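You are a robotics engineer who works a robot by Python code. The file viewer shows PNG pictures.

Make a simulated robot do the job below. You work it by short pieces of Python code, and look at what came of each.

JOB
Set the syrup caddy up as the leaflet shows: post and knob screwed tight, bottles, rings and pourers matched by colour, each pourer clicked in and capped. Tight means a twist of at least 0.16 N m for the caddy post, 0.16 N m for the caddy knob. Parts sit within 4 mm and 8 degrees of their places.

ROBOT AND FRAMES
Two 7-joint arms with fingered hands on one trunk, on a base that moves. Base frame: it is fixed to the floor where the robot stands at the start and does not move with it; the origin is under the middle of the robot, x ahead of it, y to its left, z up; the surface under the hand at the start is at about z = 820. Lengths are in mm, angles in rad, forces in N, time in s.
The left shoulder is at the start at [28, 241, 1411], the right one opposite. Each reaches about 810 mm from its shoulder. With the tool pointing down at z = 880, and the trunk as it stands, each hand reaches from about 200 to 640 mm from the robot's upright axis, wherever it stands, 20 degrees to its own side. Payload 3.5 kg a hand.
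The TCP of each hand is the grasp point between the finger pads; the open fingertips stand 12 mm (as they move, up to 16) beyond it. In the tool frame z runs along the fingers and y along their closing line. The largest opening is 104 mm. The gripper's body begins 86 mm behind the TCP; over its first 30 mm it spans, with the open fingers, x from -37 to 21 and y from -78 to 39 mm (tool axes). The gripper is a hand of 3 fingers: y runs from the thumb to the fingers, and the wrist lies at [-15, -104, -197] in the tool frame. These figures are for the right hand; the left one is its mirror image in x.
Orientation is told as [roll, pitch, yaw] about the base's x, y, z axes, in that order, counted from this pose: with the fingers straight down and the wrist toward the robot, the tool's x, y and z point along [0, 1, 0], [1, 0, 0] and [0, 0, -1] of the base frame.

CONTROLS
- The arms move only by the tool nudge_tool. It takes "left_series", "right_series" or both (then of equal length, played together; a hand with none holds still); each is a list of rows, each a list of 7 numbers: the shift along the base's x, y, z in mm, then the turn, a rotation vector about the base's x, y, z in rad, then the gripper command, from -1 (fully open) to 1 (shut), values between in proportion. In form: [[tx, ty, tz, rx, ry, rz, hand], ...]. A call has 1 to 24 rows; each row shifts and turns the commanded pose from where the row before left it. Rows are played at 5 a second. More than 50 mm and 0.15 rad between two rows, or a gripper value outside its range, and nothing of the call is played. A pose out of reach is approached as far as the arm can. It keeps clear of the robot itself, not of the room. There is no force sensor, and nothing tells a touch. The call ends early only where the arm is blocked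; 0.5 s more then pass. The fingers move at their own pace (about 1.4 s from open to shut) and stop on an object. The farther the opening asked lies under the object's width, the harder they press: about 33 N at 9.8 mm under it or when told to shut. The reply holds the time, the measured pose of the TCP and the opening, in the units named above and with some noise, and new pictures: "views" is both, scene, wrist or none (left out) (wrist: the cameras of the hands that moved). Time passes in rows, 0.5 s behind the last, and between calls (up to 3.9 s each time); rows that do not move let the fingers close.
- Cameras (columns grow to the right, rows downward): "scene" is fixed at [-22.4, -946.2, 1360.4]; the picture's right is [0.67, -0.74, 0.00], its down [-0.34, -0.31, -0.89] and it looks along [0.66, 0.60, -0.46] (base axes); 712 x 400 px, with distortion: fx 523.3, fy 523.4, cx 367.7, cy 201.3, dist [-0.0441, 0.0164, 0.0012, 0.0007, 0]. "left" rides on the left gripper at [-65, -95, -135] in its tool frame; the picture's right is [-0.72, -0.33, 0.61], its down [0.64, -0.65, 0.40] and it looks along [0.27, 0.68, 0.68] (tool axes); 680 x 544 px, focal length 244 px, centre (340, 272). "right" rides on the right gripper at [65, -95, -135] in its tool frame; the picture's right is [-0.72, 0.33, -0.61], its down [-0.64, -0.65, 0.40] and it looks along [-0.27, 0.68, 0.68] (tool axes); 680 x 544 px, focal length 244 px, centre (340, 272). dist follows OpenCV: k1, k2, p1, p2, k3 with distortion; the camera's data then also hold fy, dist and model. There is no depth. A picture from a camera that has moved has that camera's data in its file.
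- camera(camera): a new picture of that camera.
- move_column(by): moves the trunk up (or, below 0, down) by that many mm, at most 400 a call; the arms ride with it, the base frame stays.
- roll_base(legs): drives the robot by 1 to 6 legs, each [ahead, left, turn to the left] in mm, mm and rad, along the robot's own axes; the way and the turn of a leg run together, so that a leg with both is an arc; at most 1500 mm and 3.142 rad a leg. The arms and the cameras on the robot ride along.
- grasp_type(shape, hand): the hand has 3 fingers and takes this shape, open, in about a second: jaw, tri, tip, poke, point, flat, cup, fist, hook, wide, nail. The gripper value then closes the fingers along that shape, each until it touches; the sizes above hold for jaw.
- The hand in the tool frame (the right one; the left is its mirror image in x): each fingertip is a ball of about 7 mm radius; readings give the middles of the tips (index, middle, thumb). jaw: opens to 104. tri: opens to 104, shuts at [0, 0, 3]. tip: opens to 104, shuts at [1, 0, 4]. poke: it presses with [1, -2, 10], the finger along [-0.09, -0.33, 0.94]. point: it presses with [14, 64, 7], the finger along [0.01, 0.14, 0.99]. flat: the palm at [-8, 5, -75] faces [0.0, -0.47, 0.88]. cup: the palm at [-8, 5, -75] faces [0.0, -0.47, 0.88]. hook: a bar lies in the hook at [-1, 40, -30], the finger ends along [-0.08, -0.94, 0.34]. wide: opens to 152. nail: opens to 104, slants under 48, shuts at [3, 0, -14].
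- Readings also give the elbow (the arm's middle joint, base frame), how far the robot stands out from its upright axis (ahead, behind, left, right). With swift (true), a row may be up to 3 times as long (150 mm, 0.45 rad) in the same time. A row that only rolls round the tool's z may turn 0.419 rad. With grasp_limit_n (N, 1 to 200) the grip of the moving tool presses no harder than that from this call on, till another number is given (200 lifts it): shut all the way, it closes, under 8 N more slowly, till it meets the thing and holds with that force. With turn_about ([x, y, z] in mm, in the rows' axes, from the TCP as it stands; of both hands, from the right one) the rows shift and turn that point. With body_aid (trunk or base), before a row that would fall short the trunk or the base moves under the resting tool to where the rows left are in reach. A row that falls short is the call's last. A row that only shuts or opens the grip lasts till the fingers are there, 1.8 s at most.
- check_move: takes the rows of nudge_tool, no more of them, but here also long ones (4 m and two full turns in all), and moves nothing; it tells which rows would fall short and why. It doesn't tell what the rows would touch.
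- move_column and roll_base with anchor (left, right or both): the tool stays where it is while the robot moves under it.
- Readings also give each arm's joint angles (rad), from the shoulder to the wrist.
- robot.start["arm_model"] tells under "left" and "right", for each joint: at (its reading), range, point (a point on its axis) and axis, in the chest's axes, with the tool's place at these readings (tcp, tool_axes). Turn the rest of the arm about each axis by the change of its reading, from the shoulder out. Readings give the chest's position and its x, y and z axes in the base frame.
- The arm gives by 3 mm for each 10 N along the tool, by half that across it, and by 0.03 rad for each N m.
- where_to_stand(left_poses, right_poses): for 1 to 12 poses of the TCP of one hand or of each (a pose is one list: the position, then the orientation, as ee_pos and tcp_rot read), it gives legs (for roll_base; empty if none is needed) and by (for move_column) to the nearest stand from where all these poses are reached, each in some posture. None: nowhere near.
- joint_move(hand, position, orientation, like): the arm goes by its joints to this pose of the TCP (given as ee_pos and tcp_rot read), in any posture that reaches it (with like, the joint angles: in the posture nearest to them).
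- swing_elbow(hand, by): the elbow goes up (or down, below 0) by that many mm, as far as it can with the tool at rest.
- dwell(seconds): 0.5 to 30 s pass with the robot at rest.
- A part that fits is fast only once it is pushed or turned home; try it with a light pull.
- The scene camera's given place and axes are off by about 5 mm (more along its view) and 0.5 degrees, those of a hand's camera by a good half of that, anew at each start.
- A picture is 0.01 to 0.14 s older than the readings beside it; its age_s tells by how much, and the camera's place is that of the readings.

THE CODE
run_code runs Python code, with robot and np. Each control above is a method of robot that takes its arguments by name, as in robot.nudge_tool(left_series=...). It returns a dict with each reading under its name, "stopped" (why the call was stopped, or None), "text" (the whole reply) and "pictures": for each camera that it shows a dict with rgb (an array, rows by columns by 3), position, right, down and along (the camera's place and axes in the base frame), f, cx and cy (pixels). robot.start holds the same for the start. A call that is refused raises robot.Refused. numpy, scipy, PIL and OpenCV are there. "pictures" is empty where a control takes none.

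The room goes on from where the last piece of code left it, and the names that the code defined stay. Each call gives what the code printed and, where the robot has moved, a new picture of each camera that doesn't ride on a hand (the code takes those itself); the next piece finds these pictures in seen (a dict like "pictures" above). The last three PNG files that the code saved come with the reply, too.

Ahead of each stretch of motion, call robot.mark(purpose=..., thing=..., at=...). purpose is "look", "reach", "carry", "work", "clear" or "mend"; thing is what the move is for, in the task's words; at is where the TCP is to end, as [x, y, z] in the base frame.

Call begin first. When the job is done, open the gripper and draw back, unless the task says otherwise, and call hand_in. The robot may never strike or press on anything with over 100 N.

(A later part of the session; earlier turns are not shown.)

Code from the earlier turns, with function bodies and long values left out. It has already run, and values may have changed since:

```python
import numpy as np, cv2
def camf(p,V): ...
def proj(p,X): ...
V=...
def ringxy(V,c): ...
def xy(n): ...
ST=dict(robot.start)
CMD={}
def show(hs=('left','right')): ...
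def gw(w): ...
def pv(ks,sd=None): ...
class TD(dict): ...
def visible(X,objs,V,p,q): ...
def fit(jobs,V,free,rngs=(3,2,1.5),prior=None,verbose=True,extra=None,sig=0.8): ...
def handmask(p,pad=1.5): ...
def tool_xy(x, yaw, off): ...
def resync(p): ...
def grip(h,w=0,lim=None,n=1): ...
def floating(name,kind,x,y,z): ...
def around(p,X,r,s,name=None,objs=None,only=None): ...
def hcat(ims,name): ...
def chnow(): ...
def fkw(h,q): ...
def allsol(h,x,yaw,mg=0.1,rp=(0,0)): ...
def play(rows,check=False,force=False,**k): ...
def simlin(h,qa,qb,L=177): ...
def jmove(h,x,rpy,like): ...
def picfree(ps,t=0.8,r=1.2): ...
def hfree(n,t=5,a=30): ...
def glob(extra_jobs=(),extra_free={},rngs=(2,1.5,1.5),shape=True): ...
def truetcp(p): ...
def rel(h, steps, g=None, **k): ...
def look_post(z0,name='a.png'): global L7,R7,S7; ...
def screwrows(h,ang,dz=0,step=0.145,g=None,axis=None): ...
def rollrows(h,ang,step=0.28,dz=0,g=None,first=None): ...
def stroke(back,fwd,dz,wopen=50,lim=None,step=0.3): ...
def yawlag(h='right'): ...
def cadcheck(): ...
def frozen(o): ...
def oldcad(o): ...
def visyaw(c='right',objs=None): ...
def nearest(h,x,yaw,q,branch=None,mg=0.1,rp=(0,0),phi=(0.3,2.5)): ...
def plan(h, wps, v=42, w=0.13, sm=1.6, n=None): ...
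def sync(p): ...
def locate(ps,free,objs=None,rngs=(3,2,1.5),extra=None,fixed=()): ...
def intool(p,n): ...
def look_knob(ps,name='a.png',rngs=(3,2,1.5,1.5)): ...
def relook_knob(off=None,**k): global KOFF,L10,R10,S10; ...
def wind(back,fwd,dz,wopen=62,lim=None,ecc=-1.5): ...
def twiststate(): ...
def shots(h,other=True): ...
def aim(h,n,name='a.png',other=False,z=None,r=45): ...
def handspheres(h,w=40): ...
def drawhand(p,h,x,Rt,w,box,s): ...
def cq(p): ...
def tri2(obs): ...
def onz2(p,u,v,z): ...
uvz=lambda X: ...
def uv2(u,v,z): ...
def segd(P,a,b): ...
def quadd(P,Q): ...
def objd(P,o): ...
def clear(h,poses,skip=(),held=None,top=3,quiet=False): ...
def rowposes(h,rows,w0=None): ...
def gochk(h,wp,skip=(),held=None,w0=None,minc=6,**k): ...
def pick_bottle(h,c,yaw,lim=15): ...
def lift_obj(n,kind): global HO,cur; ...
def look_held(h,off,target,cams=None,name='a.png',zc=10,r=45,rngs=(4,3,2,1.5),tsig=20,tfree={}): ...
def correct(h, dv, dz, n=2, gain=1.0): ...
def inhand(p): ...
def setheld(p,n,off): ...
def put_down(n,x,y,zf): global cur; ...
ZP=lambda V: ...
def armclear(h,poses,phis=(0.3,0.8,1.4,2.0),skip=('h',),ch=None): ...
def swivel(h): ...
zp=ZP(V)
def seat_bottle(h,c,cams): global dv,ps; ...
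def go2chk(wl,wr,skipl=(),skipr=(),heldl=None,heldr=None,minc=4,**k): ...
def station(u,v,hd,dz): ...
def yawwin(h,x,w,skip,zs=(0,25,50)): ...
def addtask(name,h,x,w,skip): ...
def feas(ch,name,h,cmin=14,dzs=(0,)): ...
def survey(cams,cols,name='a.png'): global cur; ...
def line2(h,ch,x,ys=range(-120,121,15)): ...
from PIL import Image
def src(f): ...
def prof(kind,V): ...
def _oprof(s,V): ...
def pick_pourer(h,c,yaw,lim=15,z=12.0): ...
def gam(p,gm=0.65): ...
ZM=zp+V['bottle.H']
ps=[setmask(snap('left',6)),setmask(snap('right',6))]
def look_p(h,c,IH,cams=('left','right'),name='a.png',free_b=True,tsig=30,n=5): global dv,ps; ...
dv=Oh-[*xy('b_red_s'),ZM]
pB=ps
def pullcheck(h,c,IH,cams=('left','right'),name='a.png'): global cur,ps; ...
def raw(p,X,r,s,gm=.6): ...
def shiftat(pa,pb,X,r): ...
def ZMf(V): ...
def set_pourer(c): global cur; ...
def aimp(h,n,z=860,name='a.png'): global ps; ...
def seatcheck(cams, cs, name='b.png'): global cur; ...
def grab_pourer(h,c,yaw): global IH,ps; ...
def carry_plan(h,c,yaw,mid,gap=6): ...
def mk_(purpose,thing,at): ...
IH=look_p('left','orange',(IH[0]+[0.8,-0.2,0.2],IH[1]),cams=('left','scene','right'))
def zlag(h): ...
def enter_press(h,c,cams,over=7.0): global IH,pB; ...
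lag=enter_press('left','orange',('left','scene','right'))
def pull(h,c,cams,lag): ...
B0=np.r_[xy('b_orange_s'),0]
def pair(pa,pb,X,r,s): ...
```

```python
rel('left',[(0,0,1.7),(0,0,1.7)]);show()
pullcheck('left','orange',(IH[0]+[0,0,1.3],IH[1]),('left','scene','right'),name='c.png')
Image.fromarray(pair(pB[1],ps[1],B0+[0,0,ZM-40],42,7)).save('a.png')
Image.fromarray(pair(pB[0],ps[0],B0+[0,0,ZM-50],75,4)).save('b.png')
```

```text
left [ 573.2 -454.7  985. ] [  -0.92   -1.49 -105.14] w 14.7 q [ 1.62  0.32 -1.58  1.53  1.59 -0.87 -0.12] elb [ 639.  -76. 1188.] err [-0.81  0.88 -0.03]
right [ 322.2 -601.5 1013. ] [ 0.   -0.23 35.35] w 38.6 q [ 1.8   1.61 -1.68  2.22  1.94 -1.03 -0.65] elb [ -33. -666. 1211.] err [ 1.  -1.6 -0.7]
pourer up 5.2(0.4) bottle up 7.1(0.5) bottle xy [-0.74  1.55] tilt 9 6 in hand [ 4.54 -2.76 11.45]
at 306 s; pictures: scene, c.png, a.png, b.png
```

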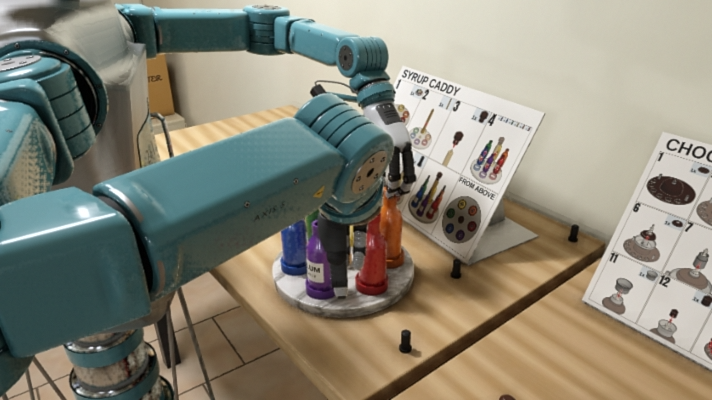

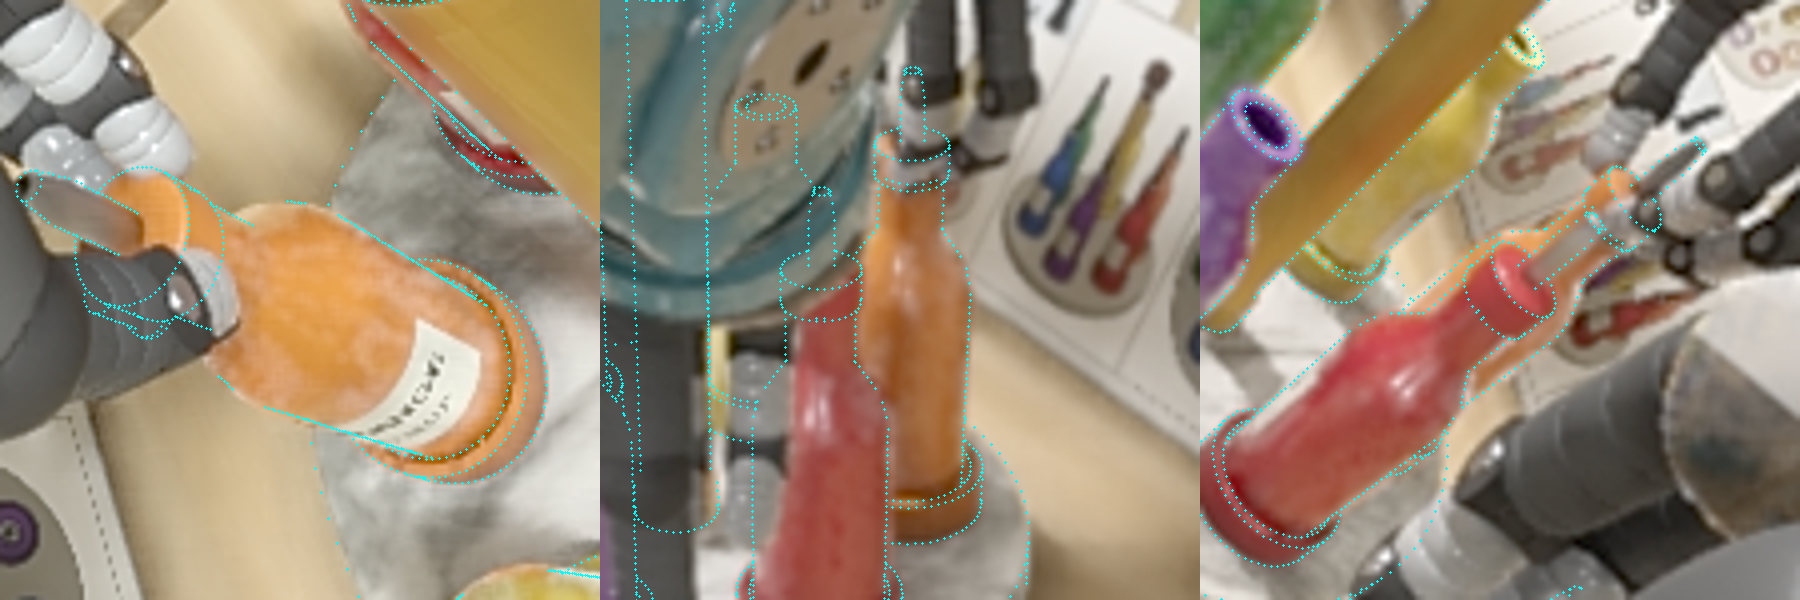

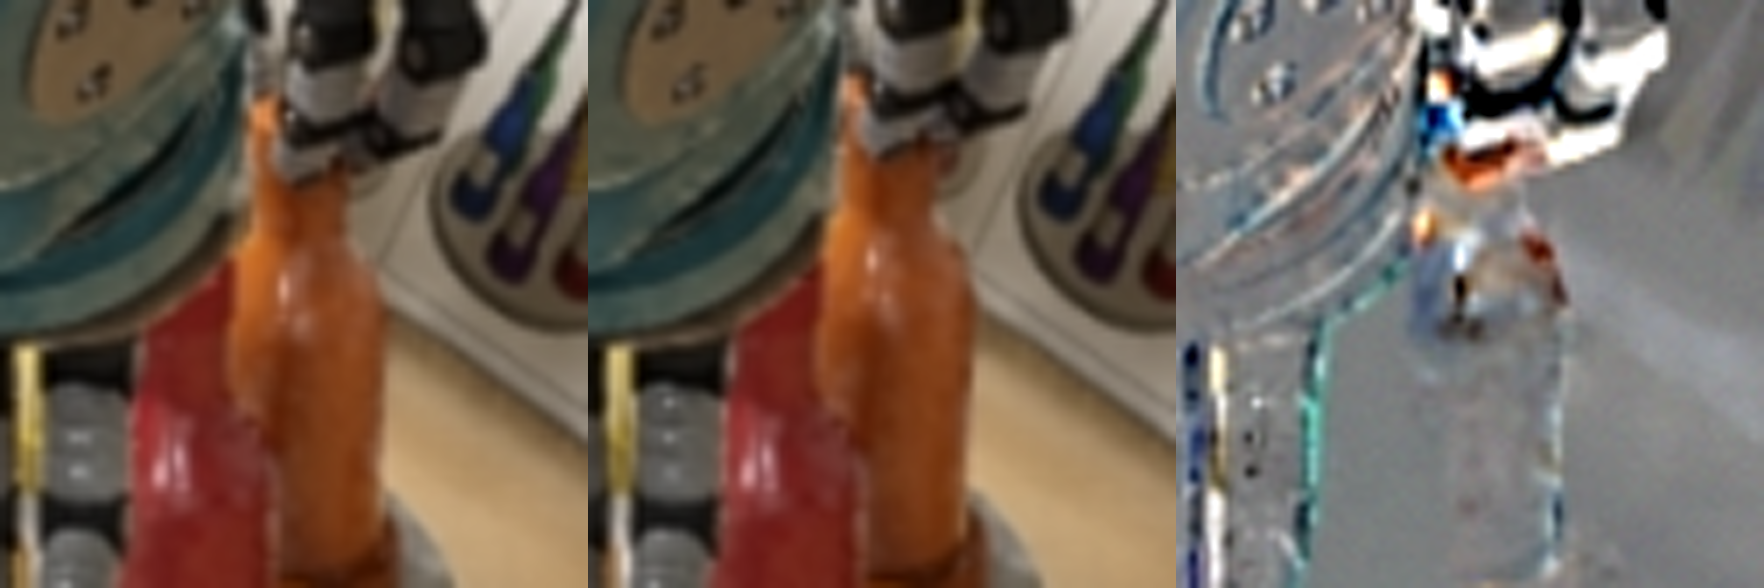

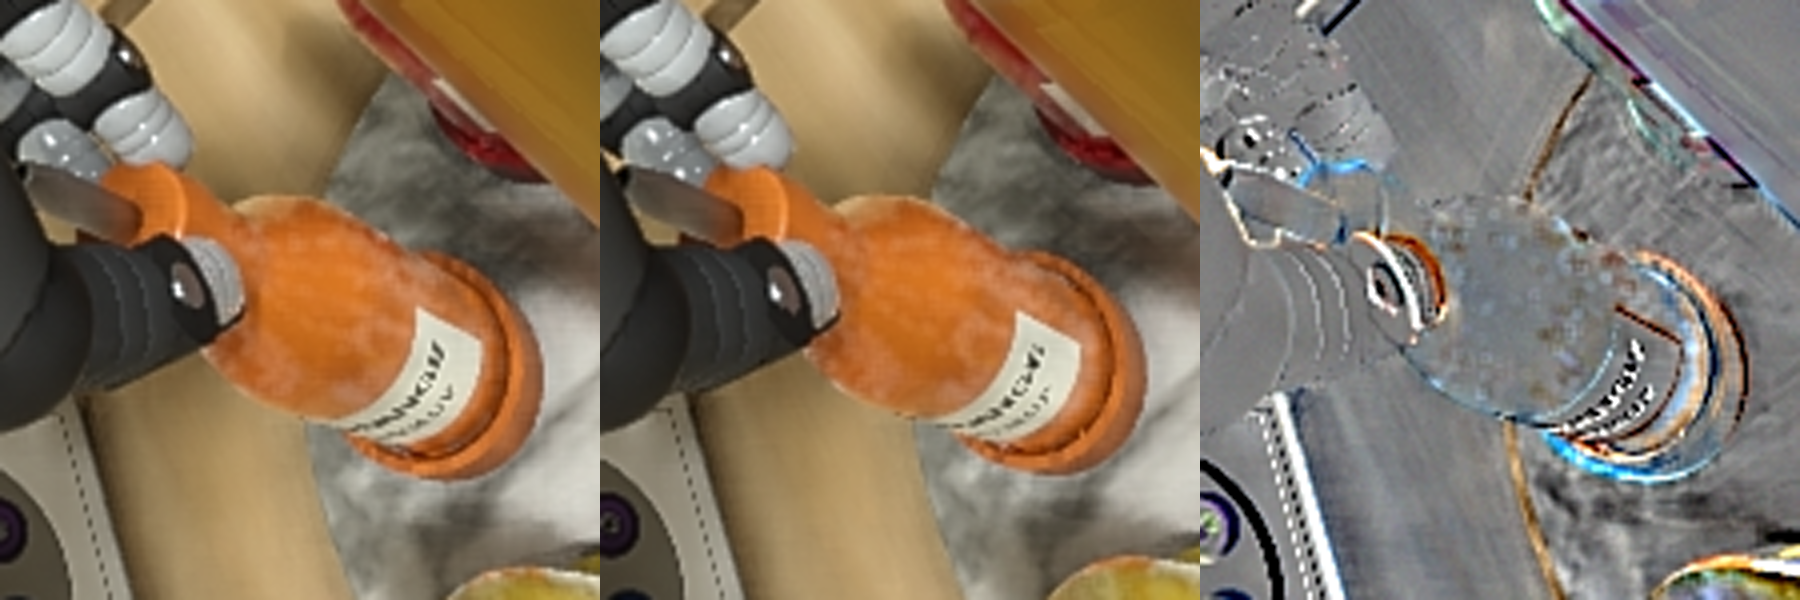

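```python
def finish_pourer(h,c,up,sh=(0,0)):
    rel(h,[(sh[0]/3,sh[1]/3,-up*f) for f in(.4,.37,.23)])
    x0=CMD[h][0];mk_('clear',c+' pourer',x0+[0,0,50]);grip(h,40);set_pourer(c)
def to_pourer(h,c,yaw,mid,zup=1030):
    x0=CMD[h][0];n='p_'+c;g=tool_xy(xy(n),yaw,[1.5,-1.0])
    wp=[([x0[0],x0[1],zup],None,40,26)]+mid+[([g[0]-2,g[1]-8,922],yaw,46),([*g,882],yaw,46,22)]
    rows=plan(h,wp);P_=rowposes(h,rows);res=clear(h,P_[4:],top=5);print(armclear(h,P_[::2]))
    if res[0][1][0]<4: raise RuntimeError('close')
    mk_('reach',c+' pourer',[*g,857]);play({h:rows});show();aimp(h,n)
finish_pourer('left','orange',6.2,(0.3,-1.0));V['b_orange_s.x'],V['b_orange_s.y']=ringxy(V,'orange')+[-0.5,0.5]
to_pourer('left','purple',-45,[([615,-390,1032],-98,42),([660,-170,975],-62,46)])
pp=seatcheck(['right','scene'],['orange'])
```

```text
clear: [('ps_orange', 14.5, [591.0, -428.0, 1029.0]), ('p_purple', 17.8, [681.0, 5.0, 882.0]), ('board', 25.5, [681.0, 5.0, 882.0]), ('p_yellow', 35.5, [681.0, 5.0, 882.0]), ('b_orange_s', 43.9, [578.0, -450.0, 1019.0])]
{0.3: ('knob', 72), 0.8: ('knob', 84), 1.4: ('knob', 84), 2.0: ('knob', 84)}
left [678.3   4.7 881.3] [ -0.11  -0.23 -45.32] w 44.8 q [ 1.5   1.78 -1.93  2.24  0.91 -0.52  0.52] elb [ 472.  295. 1206.] err [-2.33 -0.54 -0.7 ]
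right [ 322.2 -601.4 1013. ] [ 0.   -0.23 35.35] w 38.6 q [ 1.8   1.61 -1.68  2.22  1.94 -1.03 -0.65] elb [ -33. -665. 1209.] err [ 1.  -1.5 -0.7]
p_purple [681.12   6.85] tcp [679.68   5.07 881.65] vs reading [1.38 0.37 0.35]
orange bottle [-1.1  0.6] pourer z -0.4(0.4) tilt -1 4
at 312 s; pictures: scene, a.png, b.png
```

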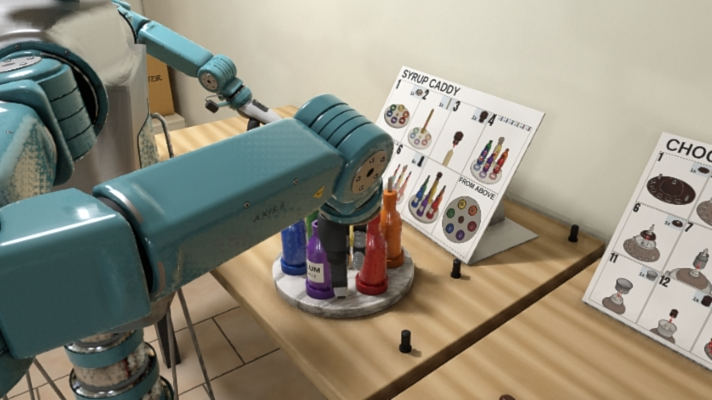

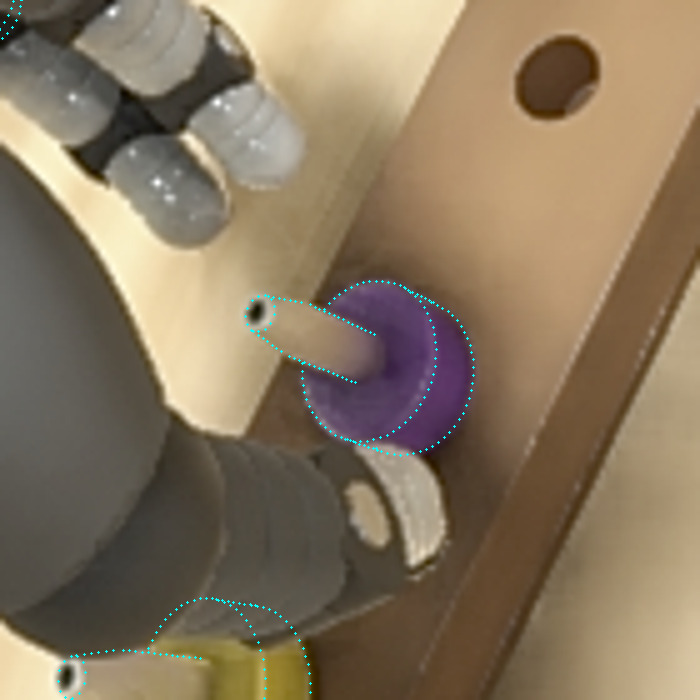

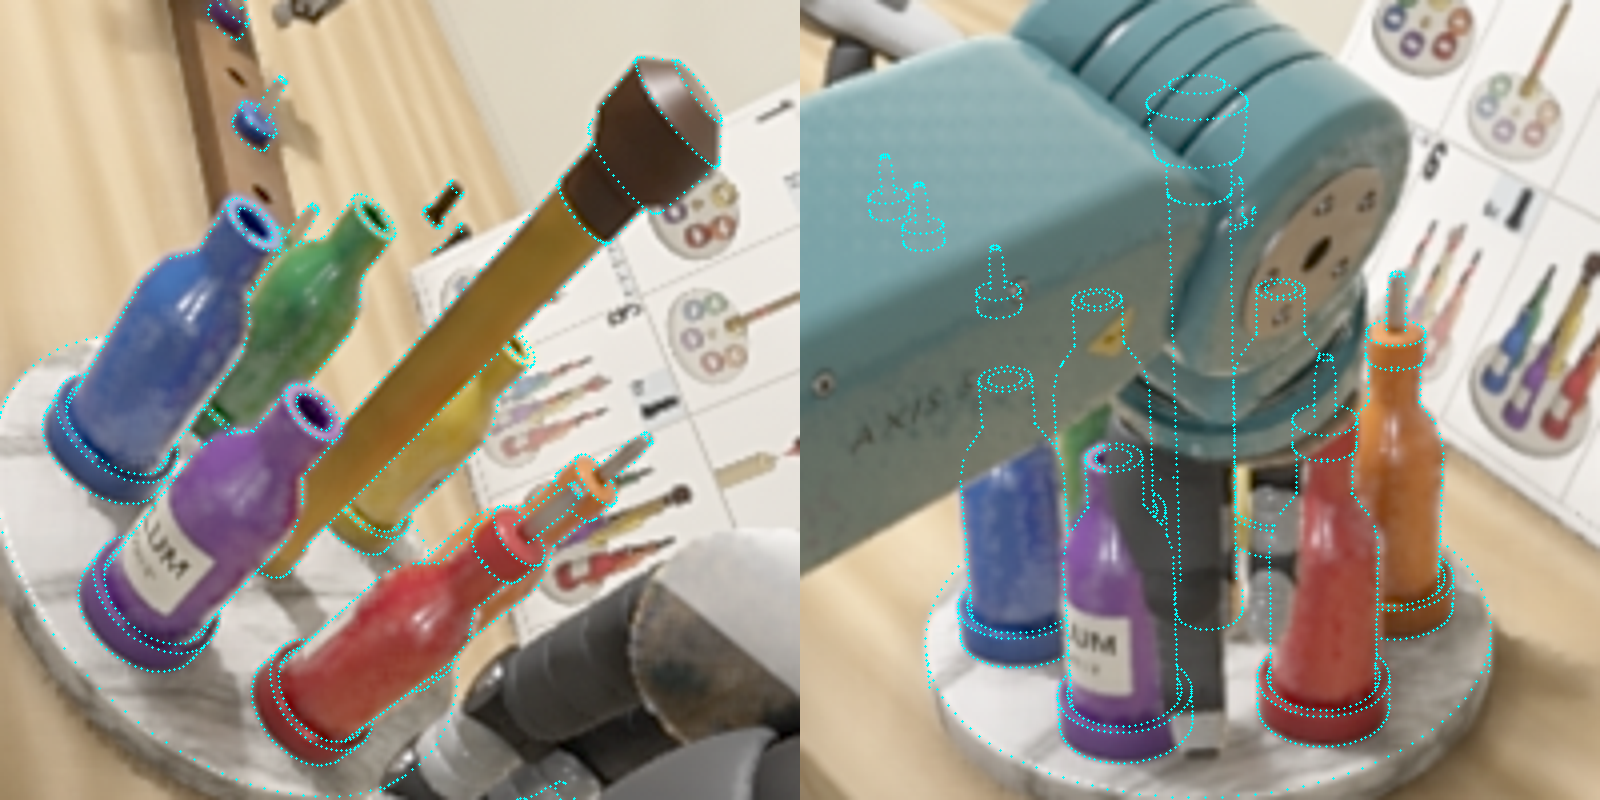

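```python
V['b_purple_s.x'],V['b_purple_s.y']=ringxy(V,'purple')+[-0.3,2.4]
grab_pourer('left','purple',-45)
rows=carry_plan('left','purple',-70,[([560,-200,1005],-68,None),([447,-345,1026],-78,None)])
```

```text
clear: [('table', 25.6, [681.0, 5.0, 857.0]), ('p_yellow', 29.3, [681.0, 5.0, 857.0]), ('p_blue', 71.7, [681.0, 5.0, 857.0])]
15.6 [[-6.3, 12.4, 3.8], [11.7, 14.0, 3.1], [-0.7, -17.5, 2.2]]
left [679.4   5.6 857.1] [ -0.11  -0.23 -45.32] w 15.6 q [ 1.49  1.73 -2.    2.19  0.77 -0.46  0.63] elb [ 484.  289. 1203.] err [-1.36  0.52  0.14]
right [ 322.2 -601.4 1012.9] [ 0.   -0.23 35.35] w 38.6 q [ 1.8   1.61 -1.68  2.22  1.94 -1.03 -0.65] elb [ -33. -665. 1209.] err [ 1.  -1.5 -0.8]
in tool [ 2.74 -0.86 11.68] [-0.23 -0.6   0.5 ]
19 rows; first [[0.0, 0.0, 2.9], [0.0, 0.0, 16.2], [-0.4, -0.8, 38.4], [-9.4, -16.0, 58.3], [-28.0, -47.5, 74.2]]
clear: [('knob', 18.9, [449.0, -353.0, 1023.0]), ('board', 19.2, [680.0, 4.0, 896.0]), ('b_blue_s', 25.4, [444.0, -368.0, 1021.0]), ('post', 32.2, [449.0, -353.0, 1023.0]), ('p_blue', 40.6, [633.0, -76.0, 947.0]), ('p_yellow', 41.3, [680.0, 4.0, 896.0])]
left hand would fall short: row 7, 8, 9, 10, 11, 12, 13, 14 (row 7: joint 4 at its end (1 is at the shoulder); short by 21.0 mm and 0.035 rad; another posture of the arm reaches the last pose; with body_aid the robot looks for a place from which the rows are in reach)
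left fingertips at the last pose, as now bent (base frame): [[433.0, -445.0, 993.0], [450.0, -439.0, 992.0], [427.0, -415.0, 993.0]]
{0.3: ('c1', 59), 0.8: ('knob', 91), 1.4: ('knob', 101), 2.0: ('knob', 106)}
at 315 s; pictures: scene, a.png
```

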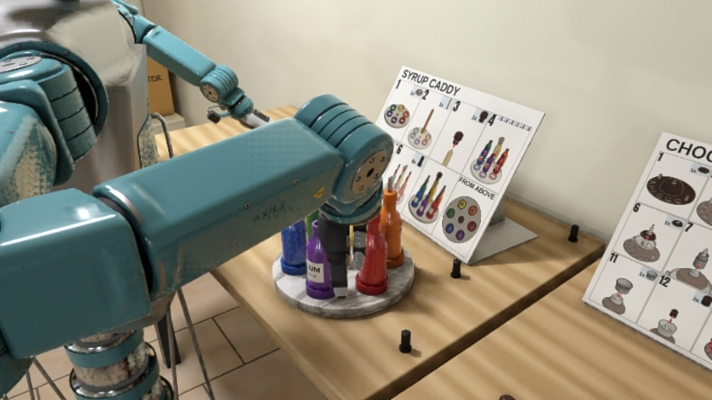

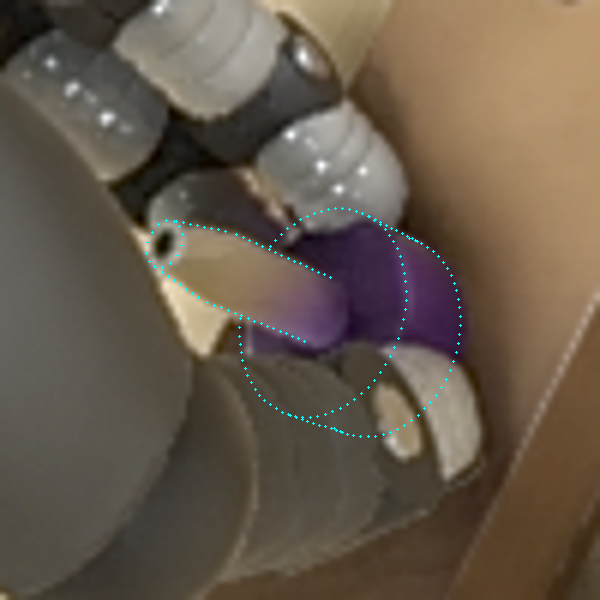

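```python
IH=(np.array([2.9,-1.8,11.6]),IH[1])
rows=carry_plan('left','purple',-70,[([640,-170,990],-72,None),([525,-295,1024],-90,None),([437,-352,1024],-82,None)])
```

```text
20 rows; first [[0.0, 0.0, 2.7], [0.0, 0.0, 15.4], [-0.1, -0.5, 36.9], [-3.6, -15.5, 57.4], [-11.3, -48.8, 74.5]]
clear: [('board', 17.9, [680.0, 4.0, 894.0]), ('knob', 18.2, [467.0, -334.0, 1024.0]), ('b_blue_s', 24.9, [444.0, -358.0, 1022.0]), ('b_green_s', 29.3, [516.0, -300.0, 1023.0]), ('post', 32.1, [467.0, -334.0, 1024.0]), ('p_blue', 37.9, [661.0, -80.0, 949.0])]
every row is in reach
left fingertips at the last pose, as now bent (base frame): [[433.0, -446.0, 992.0], [450.0, -440.0, 992.0], [427.0, -416.0, 993.0]]
{0.3: ('c1', 59), 0.8: ('knob', 90), 1.4: ('knob', 100), 2.0: ('knob', 105)}
at 315 s; pictures: scene
```

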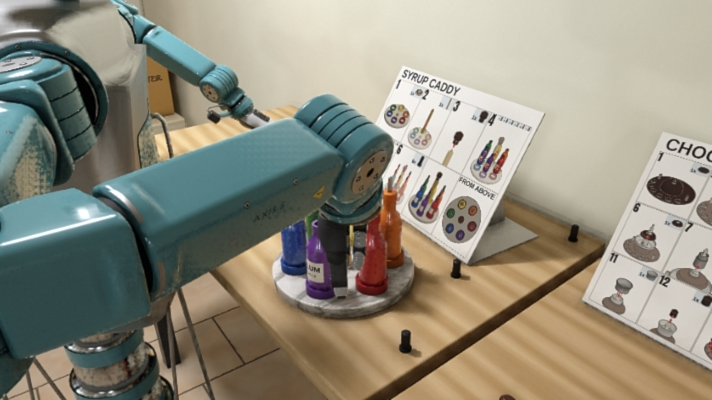

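```python
mk_('carry','purple pourer',[*xy('b_purple_s'),978])
play({'left':rows});show();print(ST['left_fingertips'])
IH=look_p('left','purple',(IH[0]+[0.8,-0.4,0.],IH[1]),cams=('left','right'))
```

```text
left [ 432.  -430.5  996.7] [ -0.23  -0.23 -69.9 ] w 16.4 q [ 1.69  0.11 -1.63  2.06  0.91 -1.34  1.35] elb [ 615. -133. 1209.] err [-2.33  1.17 -0.42]
right [ 322.2 -601.4 1012.9] [ 0.   -0.23 35.35] w 38.6 q [ 1.8   1.61 -1.68  2.22  1.94 -1.02 -0.65] elb [ -32. -664. 1208.] err [ 1.  -1.5 -0.8]
[[-5.0, 13.1, 4.0], [10.8, 13.6, 4.3], [-0.7, -17.5, 2.2]]
origin [-1.17  0.92 17.98] tip [-1.38  0.83  4.91] tilt -7 16 sd [0.23 0.23 0.31] in hand [ 2.31 -2.08 11.37] [ 0.01  0.01 -1.  ] bottle [-0.33  1.31] tcp-cmd [-0.08  0.38 -1.21]
at 319 s; pictures: scene, a.png
```

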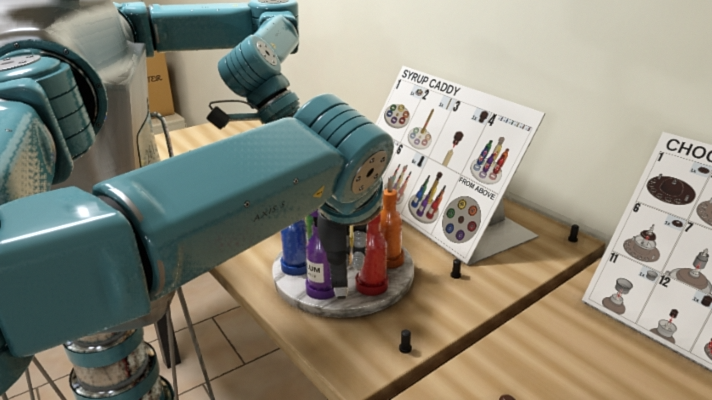

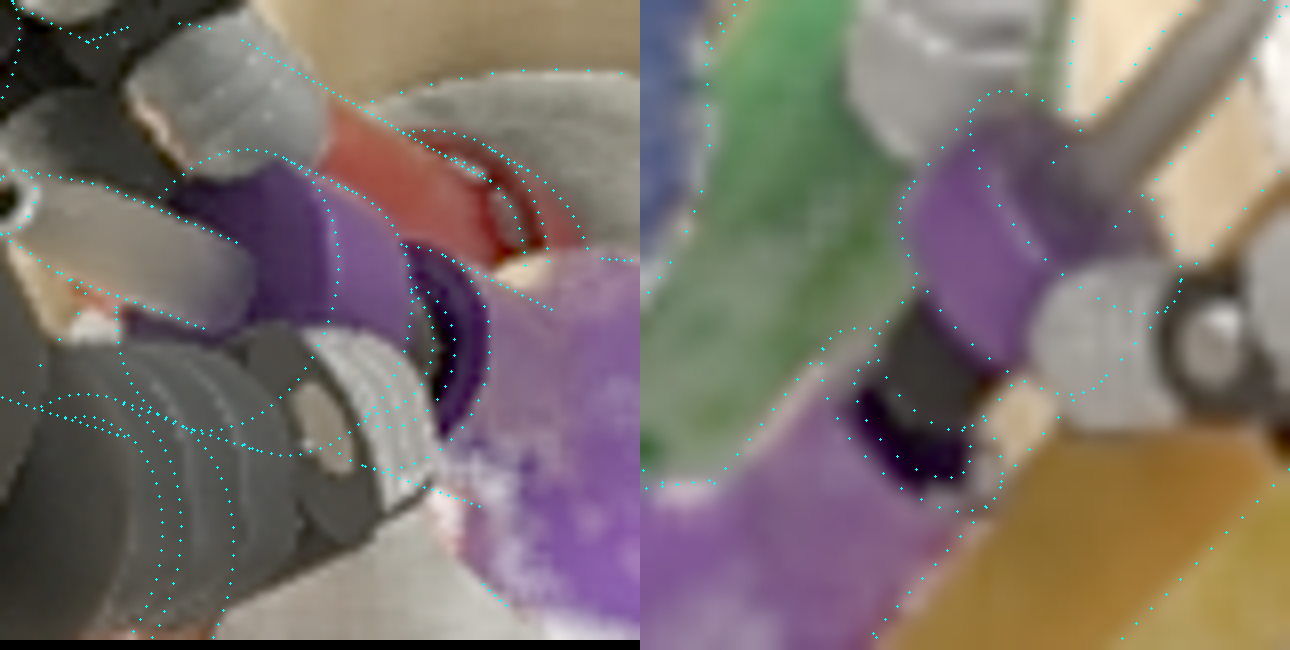

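```python
def pull(h,c,cams,lag,net=5.0):
    up=lag+1.5+net
    rel(h,[(0,0,up*f) for f in(.27,.27,.2,.15,.11)])
    pullcheck(h,c,(IH[0]+[0,0,1.2],IH[1]),cams,name='b.png')
    B0=np.r_[xy('b_%s_s'%c),0]
    Image.fromarray(np.vstack([pair(pB[0],ps[0],B0+[0,0,ZM-50],75,3),pair(pB[-1],ps[-1],B0+[0,0,ZM-25],45,5)])).save('c.png')
cams=('left','right')
lag=enter_press('left','purple',cams)
if lag: pull('left','purple',cams,lag)
show()
```

```text
origin [ 0.68 -0.26  9.  ] tip [ 0.32 -0.37 -4.08] tilt -8 27 sd [0.3  0.28 0.35] in hand [ 2.13 -2.04 11.52] [ 0.04  0.01 -1.  ] bottle [-0.14  1.54] tcp-cmd [ 0.96  0.41 -0.57]
entry lag -0.1
press lag 7.5 [[-5.9, 12.3, 3.5], [10.7, 12.6, 3.9], [0.0, -16.4, 2.9]]
origin [ 1.3  -1.28 -0.22] tip [  0.87  -1.73 -13.29] tilt -34 33 sd [0.3  0.28 0.36] in hand [ 2.58 -2.2  10.38] [ 0.05 -0.01 -1.  ] bottle [-0.94  1.18] tcp-cmd [ 0.43 -1.21  6.29]
pourer up 5.3(0.4) bottle up 4.9(0.6) bottle xy [-1.83  1.96] tilt 5 9 in hand [ 2.06 -1.89 11.62]
left [ 434.7 -432.2  982.9] [  0.52   0.   -69.9 ] w 14.4 q [ 1.69  0.1  -1.67  2.04  0.89 -1.32  1.36] elb [ 613. -136. 1205.] err [-0.67  0.46 -1.5 ]
right [ 322.4 -602.3 1012.9] [ 0.   -0.23 35.35] w 38.6 q [ 1.81  1.61 -1.68  2.22  1.94 -1.03 -0.64] elb [ -34. -669. 1209.] err [ 1.2 -2.4 -0.8]
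at 323 s; pictures: scene, a.png, b.png, c.png
```

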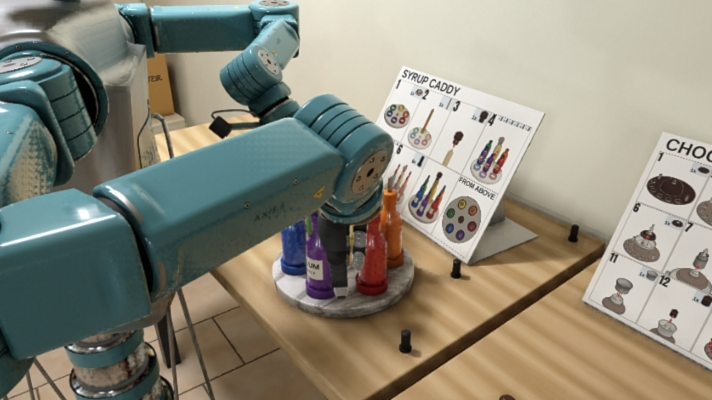

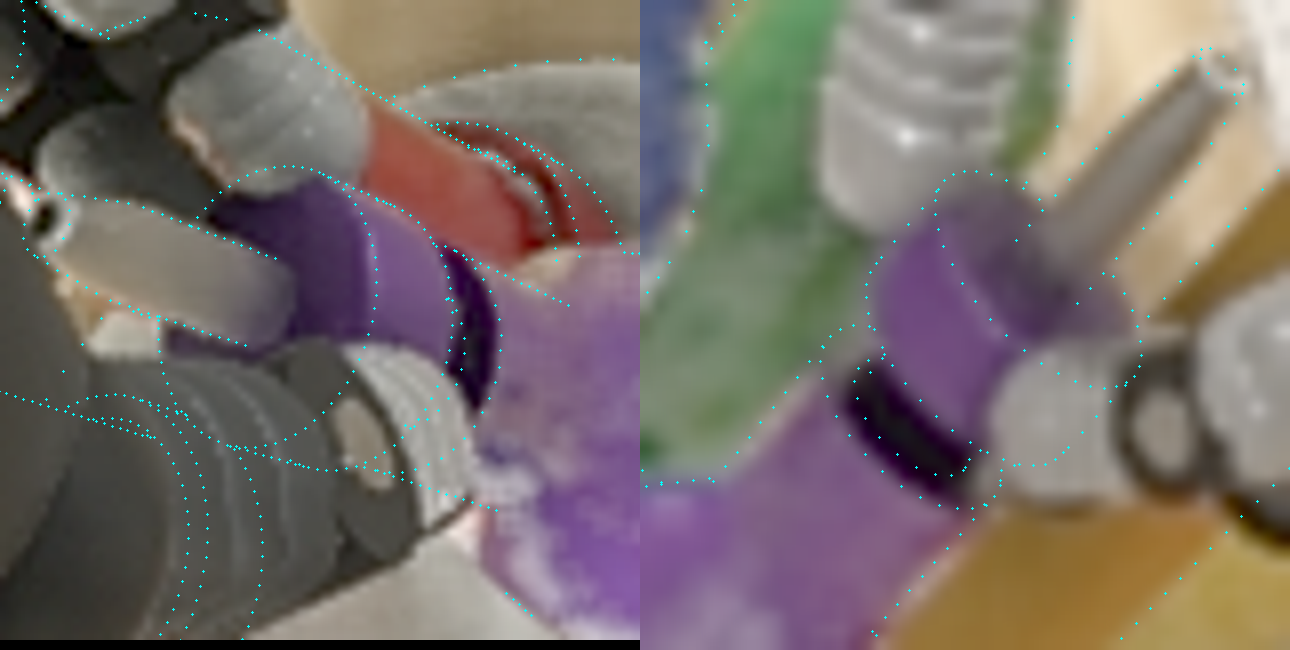

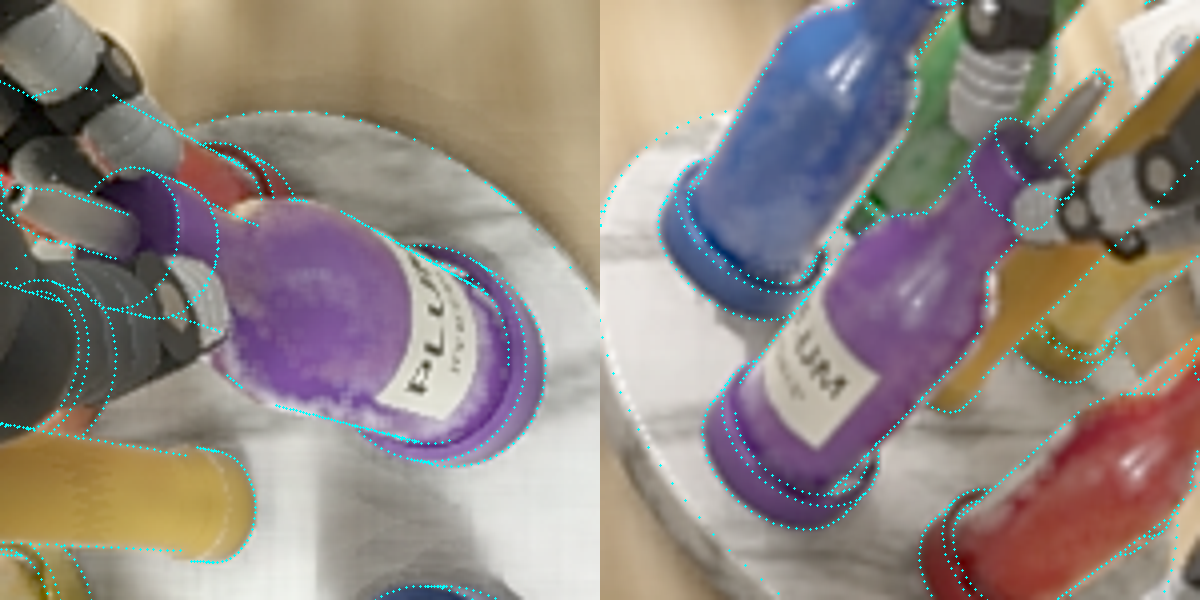

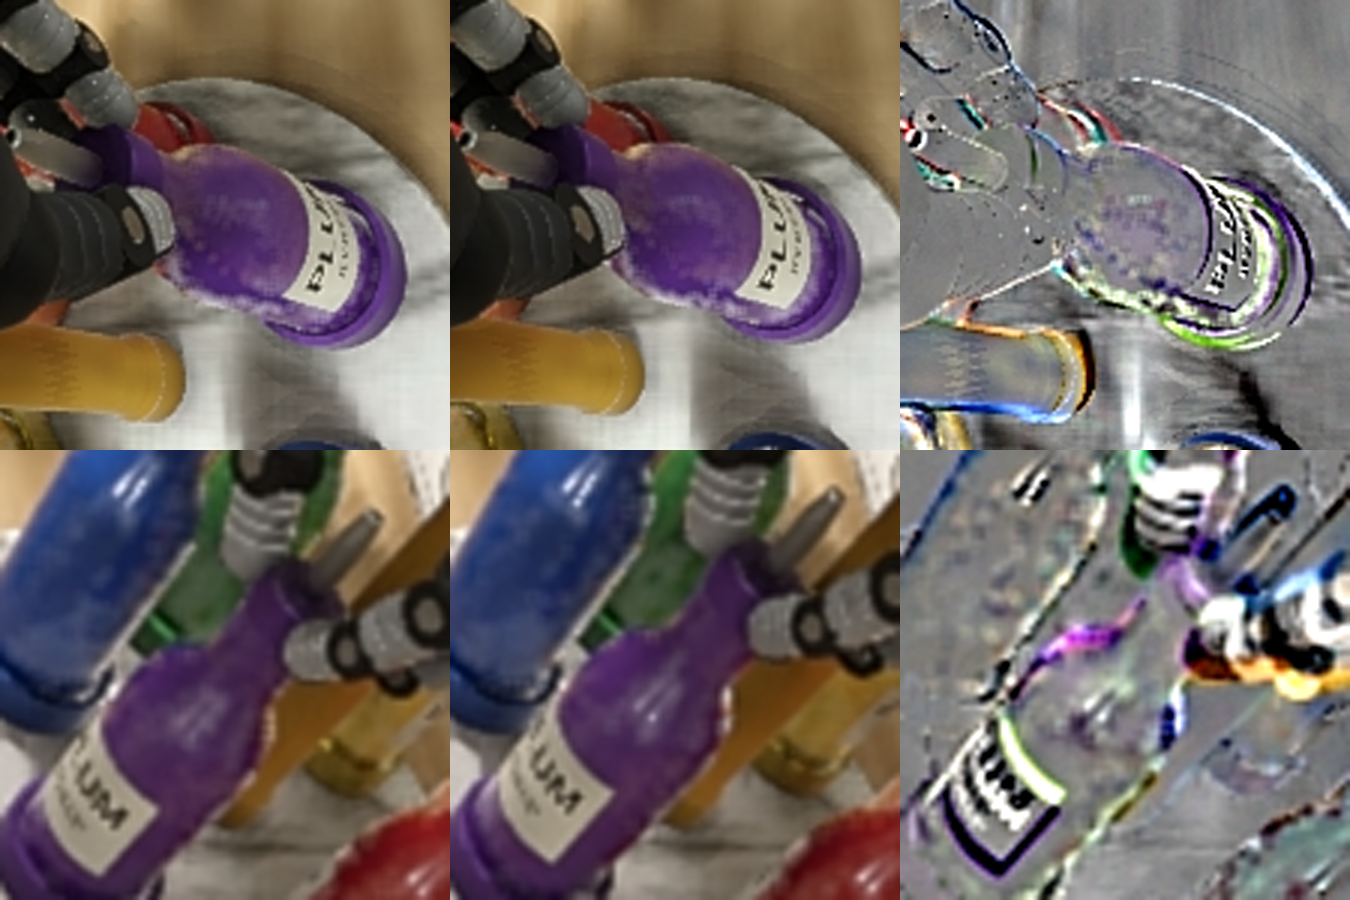

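```python
finish_pourer('left','purple',5.5,(1.3,-1.4));V['b_purple_s.x'],V['b_purple_s.y']=ringxy(V,'purple')+[-0.5,0.6]
to_pourer('left','blue',-60,[([437,-352,1030],-82,42),([525,-292,1020],-90,44),([630,-165,965],-72,46)])
pp=seatcheck(['right'],['purple'])
```

```text
clear: [('ps_purple', 13.0, [437.0, -402.0, 1028.0]), ('knob', 13.8, [464.0, -336.0, 1027.0]), ('p_blue', 17.8, [651.0, -101.0, 882.0]), ('board', 25.5, [651.0, -101.0, 882.0]), ('post', 27.9, [464.0, -336.0, 1027.0])]
{0.3: ('c1', 56), 0.8: ('knob', 83), 1.4: ('knob', 89), 2.0: ('knob', 93)}
left [ 649.8 -100.6  880.9] [ -0.06   0.06 -60.16] w 45.2 q [ 1.37  1.48 -1.76  2.29  0.82 -0.63  0.6 ] elb [ 544.  246. 1189.] err [-0.75  0.12 -1.1 ]
right [ 322.4 -602.3 1012.9] [ 0.   -0.23 35.35] w 38.6 q [ 1.8   1.61 -1.68  2.22  1.94 -1.03 -0.65] elb [ -33. -667. 1211.] err [ 1.2 -2.4 -0.8]
p_blue [651.06 -98.71] tcp [ 651.31 -101.18  882.1 ] vs reading [ 1.51 -0.58  1.2 ]
purple bottle [-0.8  0.7] pourer z -0.2(0.6) tilt -2 2
at 329 s; pictures: scene, a.png, b.png
```

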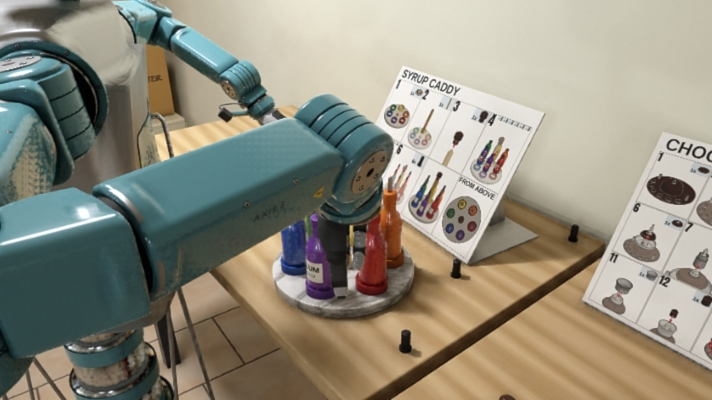

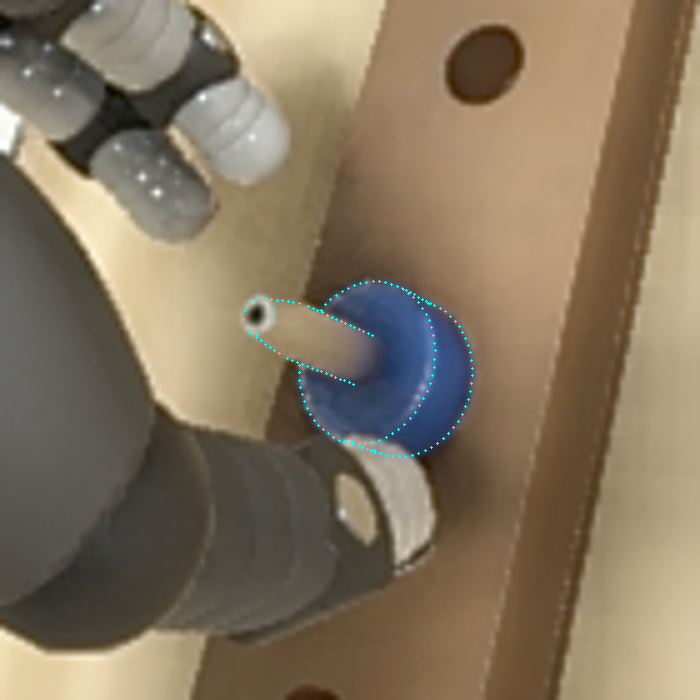

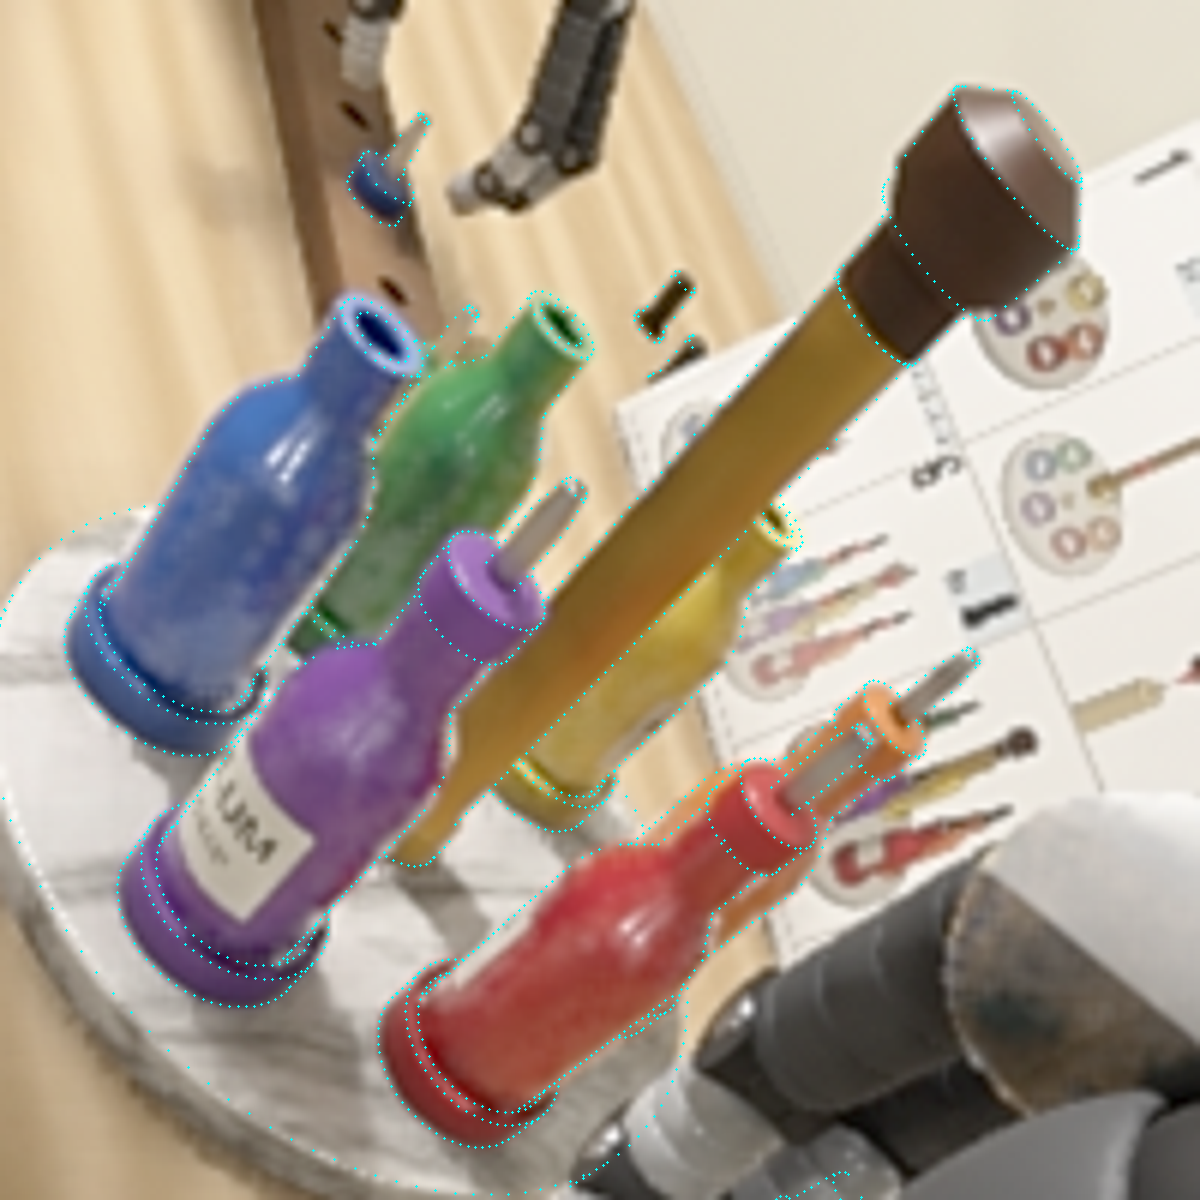

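```python
grab_pourer('left','blue',-60)
rows=carry_plan('left','blue',-98,[([610,-195,985],-78,None),([505,-290,1020],-95,None)])
```

```text
clear: [('table', 25.6, [650.0, -100.0, 857.0]), ('p_green', 65.7, [650.0, -100.0, 857.0]), ('leaflet', 117.2, [650.0, -100.0, 857.0])]
18.7 [[-5.8, 14.3, 3.6], [11.2, 14.6, 3.6], [0.5, -18.2, 3.4]]
left [650.3 -98.9 858. ] [ -0.06   0.06 -60.16] w 18.7 q [ 1.3   1.45 -1.79  2.24  0.71 -0.57  0.67] elb [ 551.  241. 1180.] err [0.04 1.42 1.04]
right [ 322.1 -600.4 1012.7] [ 0.   -0.23 35.35] w 38.6 q [ 1.8   1.61 -1.68  2.22  1.94 -1.03 -0.65] elb [ -33. -667. 1211.] err [ 0.9 -0.5 -1. ]
in tool [ 0.65 -1.95 10.66] [ 0.6   0.56 -0.53]
15 rows; first [[0.0, 0.0, 2.8], [0.0, 0.0, 15.8], [-0.2, -0.5, 37.9], [-5.9, -13.9, 61.7], [-18.2, -42.4, 86.1]]
clear: [('board', 18.6, [651.0, -100.0, 894.0]), ('knob', 19.4, [450.0, -352.0, 996.0]), ('post', 30.8, [464.0, -336.0, 1010.0]), ('b_green_s', 31.8, [503.0, -293.0, 1016.0]), ('ps_purple', 43.7, [450.0, -352.0, 996.0]), ('table', 43.8, [651.0, -100.0, 894.0])]
every row is in reach
left fingertips at the last pose, as now bent (base frame): [[441.0, -365.0, 992.0], [457.0, -368.0, 992.0], [451.0, -334.0, 993.0]]
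{0.3: ('c1', 81), 0.8: ('p_yellow', 109), 1.4: ('knob', 126), 2.0: ('knob', 126)}
at 332 s; pictures: scene, a.png
```

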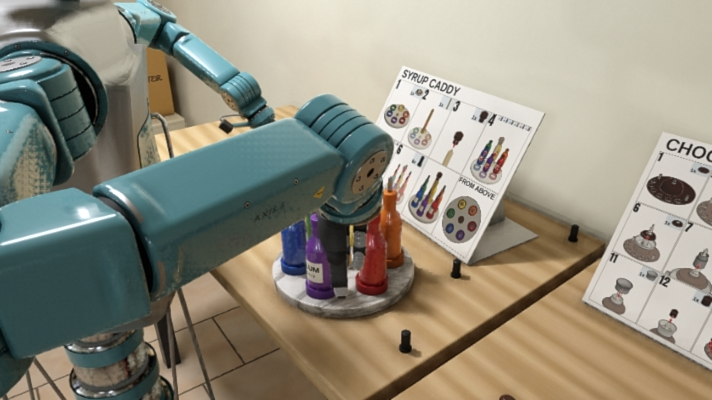

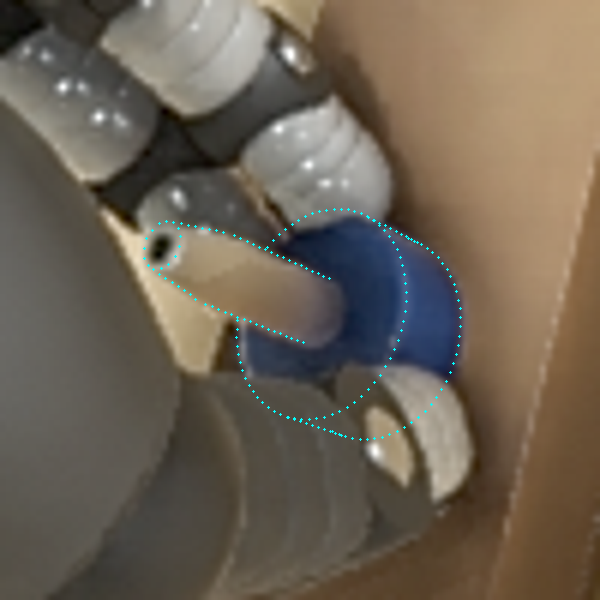

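```python
mk_('carry','blue pourer',[*xy('b_blue_s'),978])
play({'left':rows});show();print(ST['left_fingertips'])
IH=look_p('left','blue',(IH[0]+[0.6,-0.2,0.],np.array([0,0.02,-1])),cams=('left','right'))
```

```text
left [ 446.9 -352.4  995.1] [ -0.11  -0.29 -98.09] w 16.6 q [ 1.67  0.48 -1.63  2.27  1.09 -1.02  0.75] elb [ 649.  -28. 1204.] err [-3.21 -0.04 -1.08]
right [ 322.1 -600.2 1012.7] [ 0.   -0.23 35.35] w 38.6 q [ 1.8   1.61 -1.69  2.22  1.94 -1.02 -0.65] elb [ -34. -668. 1211.] err [ 0.9 -0.3 -1. ]
[[-5.8, 14.3, 3.6], [9.9, 15.0, 2.2], [0.4, -17.4, 2.6]]
origin [-1.48 -3.12 17.8 ] tip [-1.35 -3.04  4.72] tilt 6 -10 sd [0.19 0.26 0.27] in hand [ 1.58 -1.57 11.58] [-0.01  0.02 -1.  ] bottle [0.17 1.44] tcp-cmd [-1.56 -0.71 -0.26]
at 335 s; pictures: scene, a.png
```

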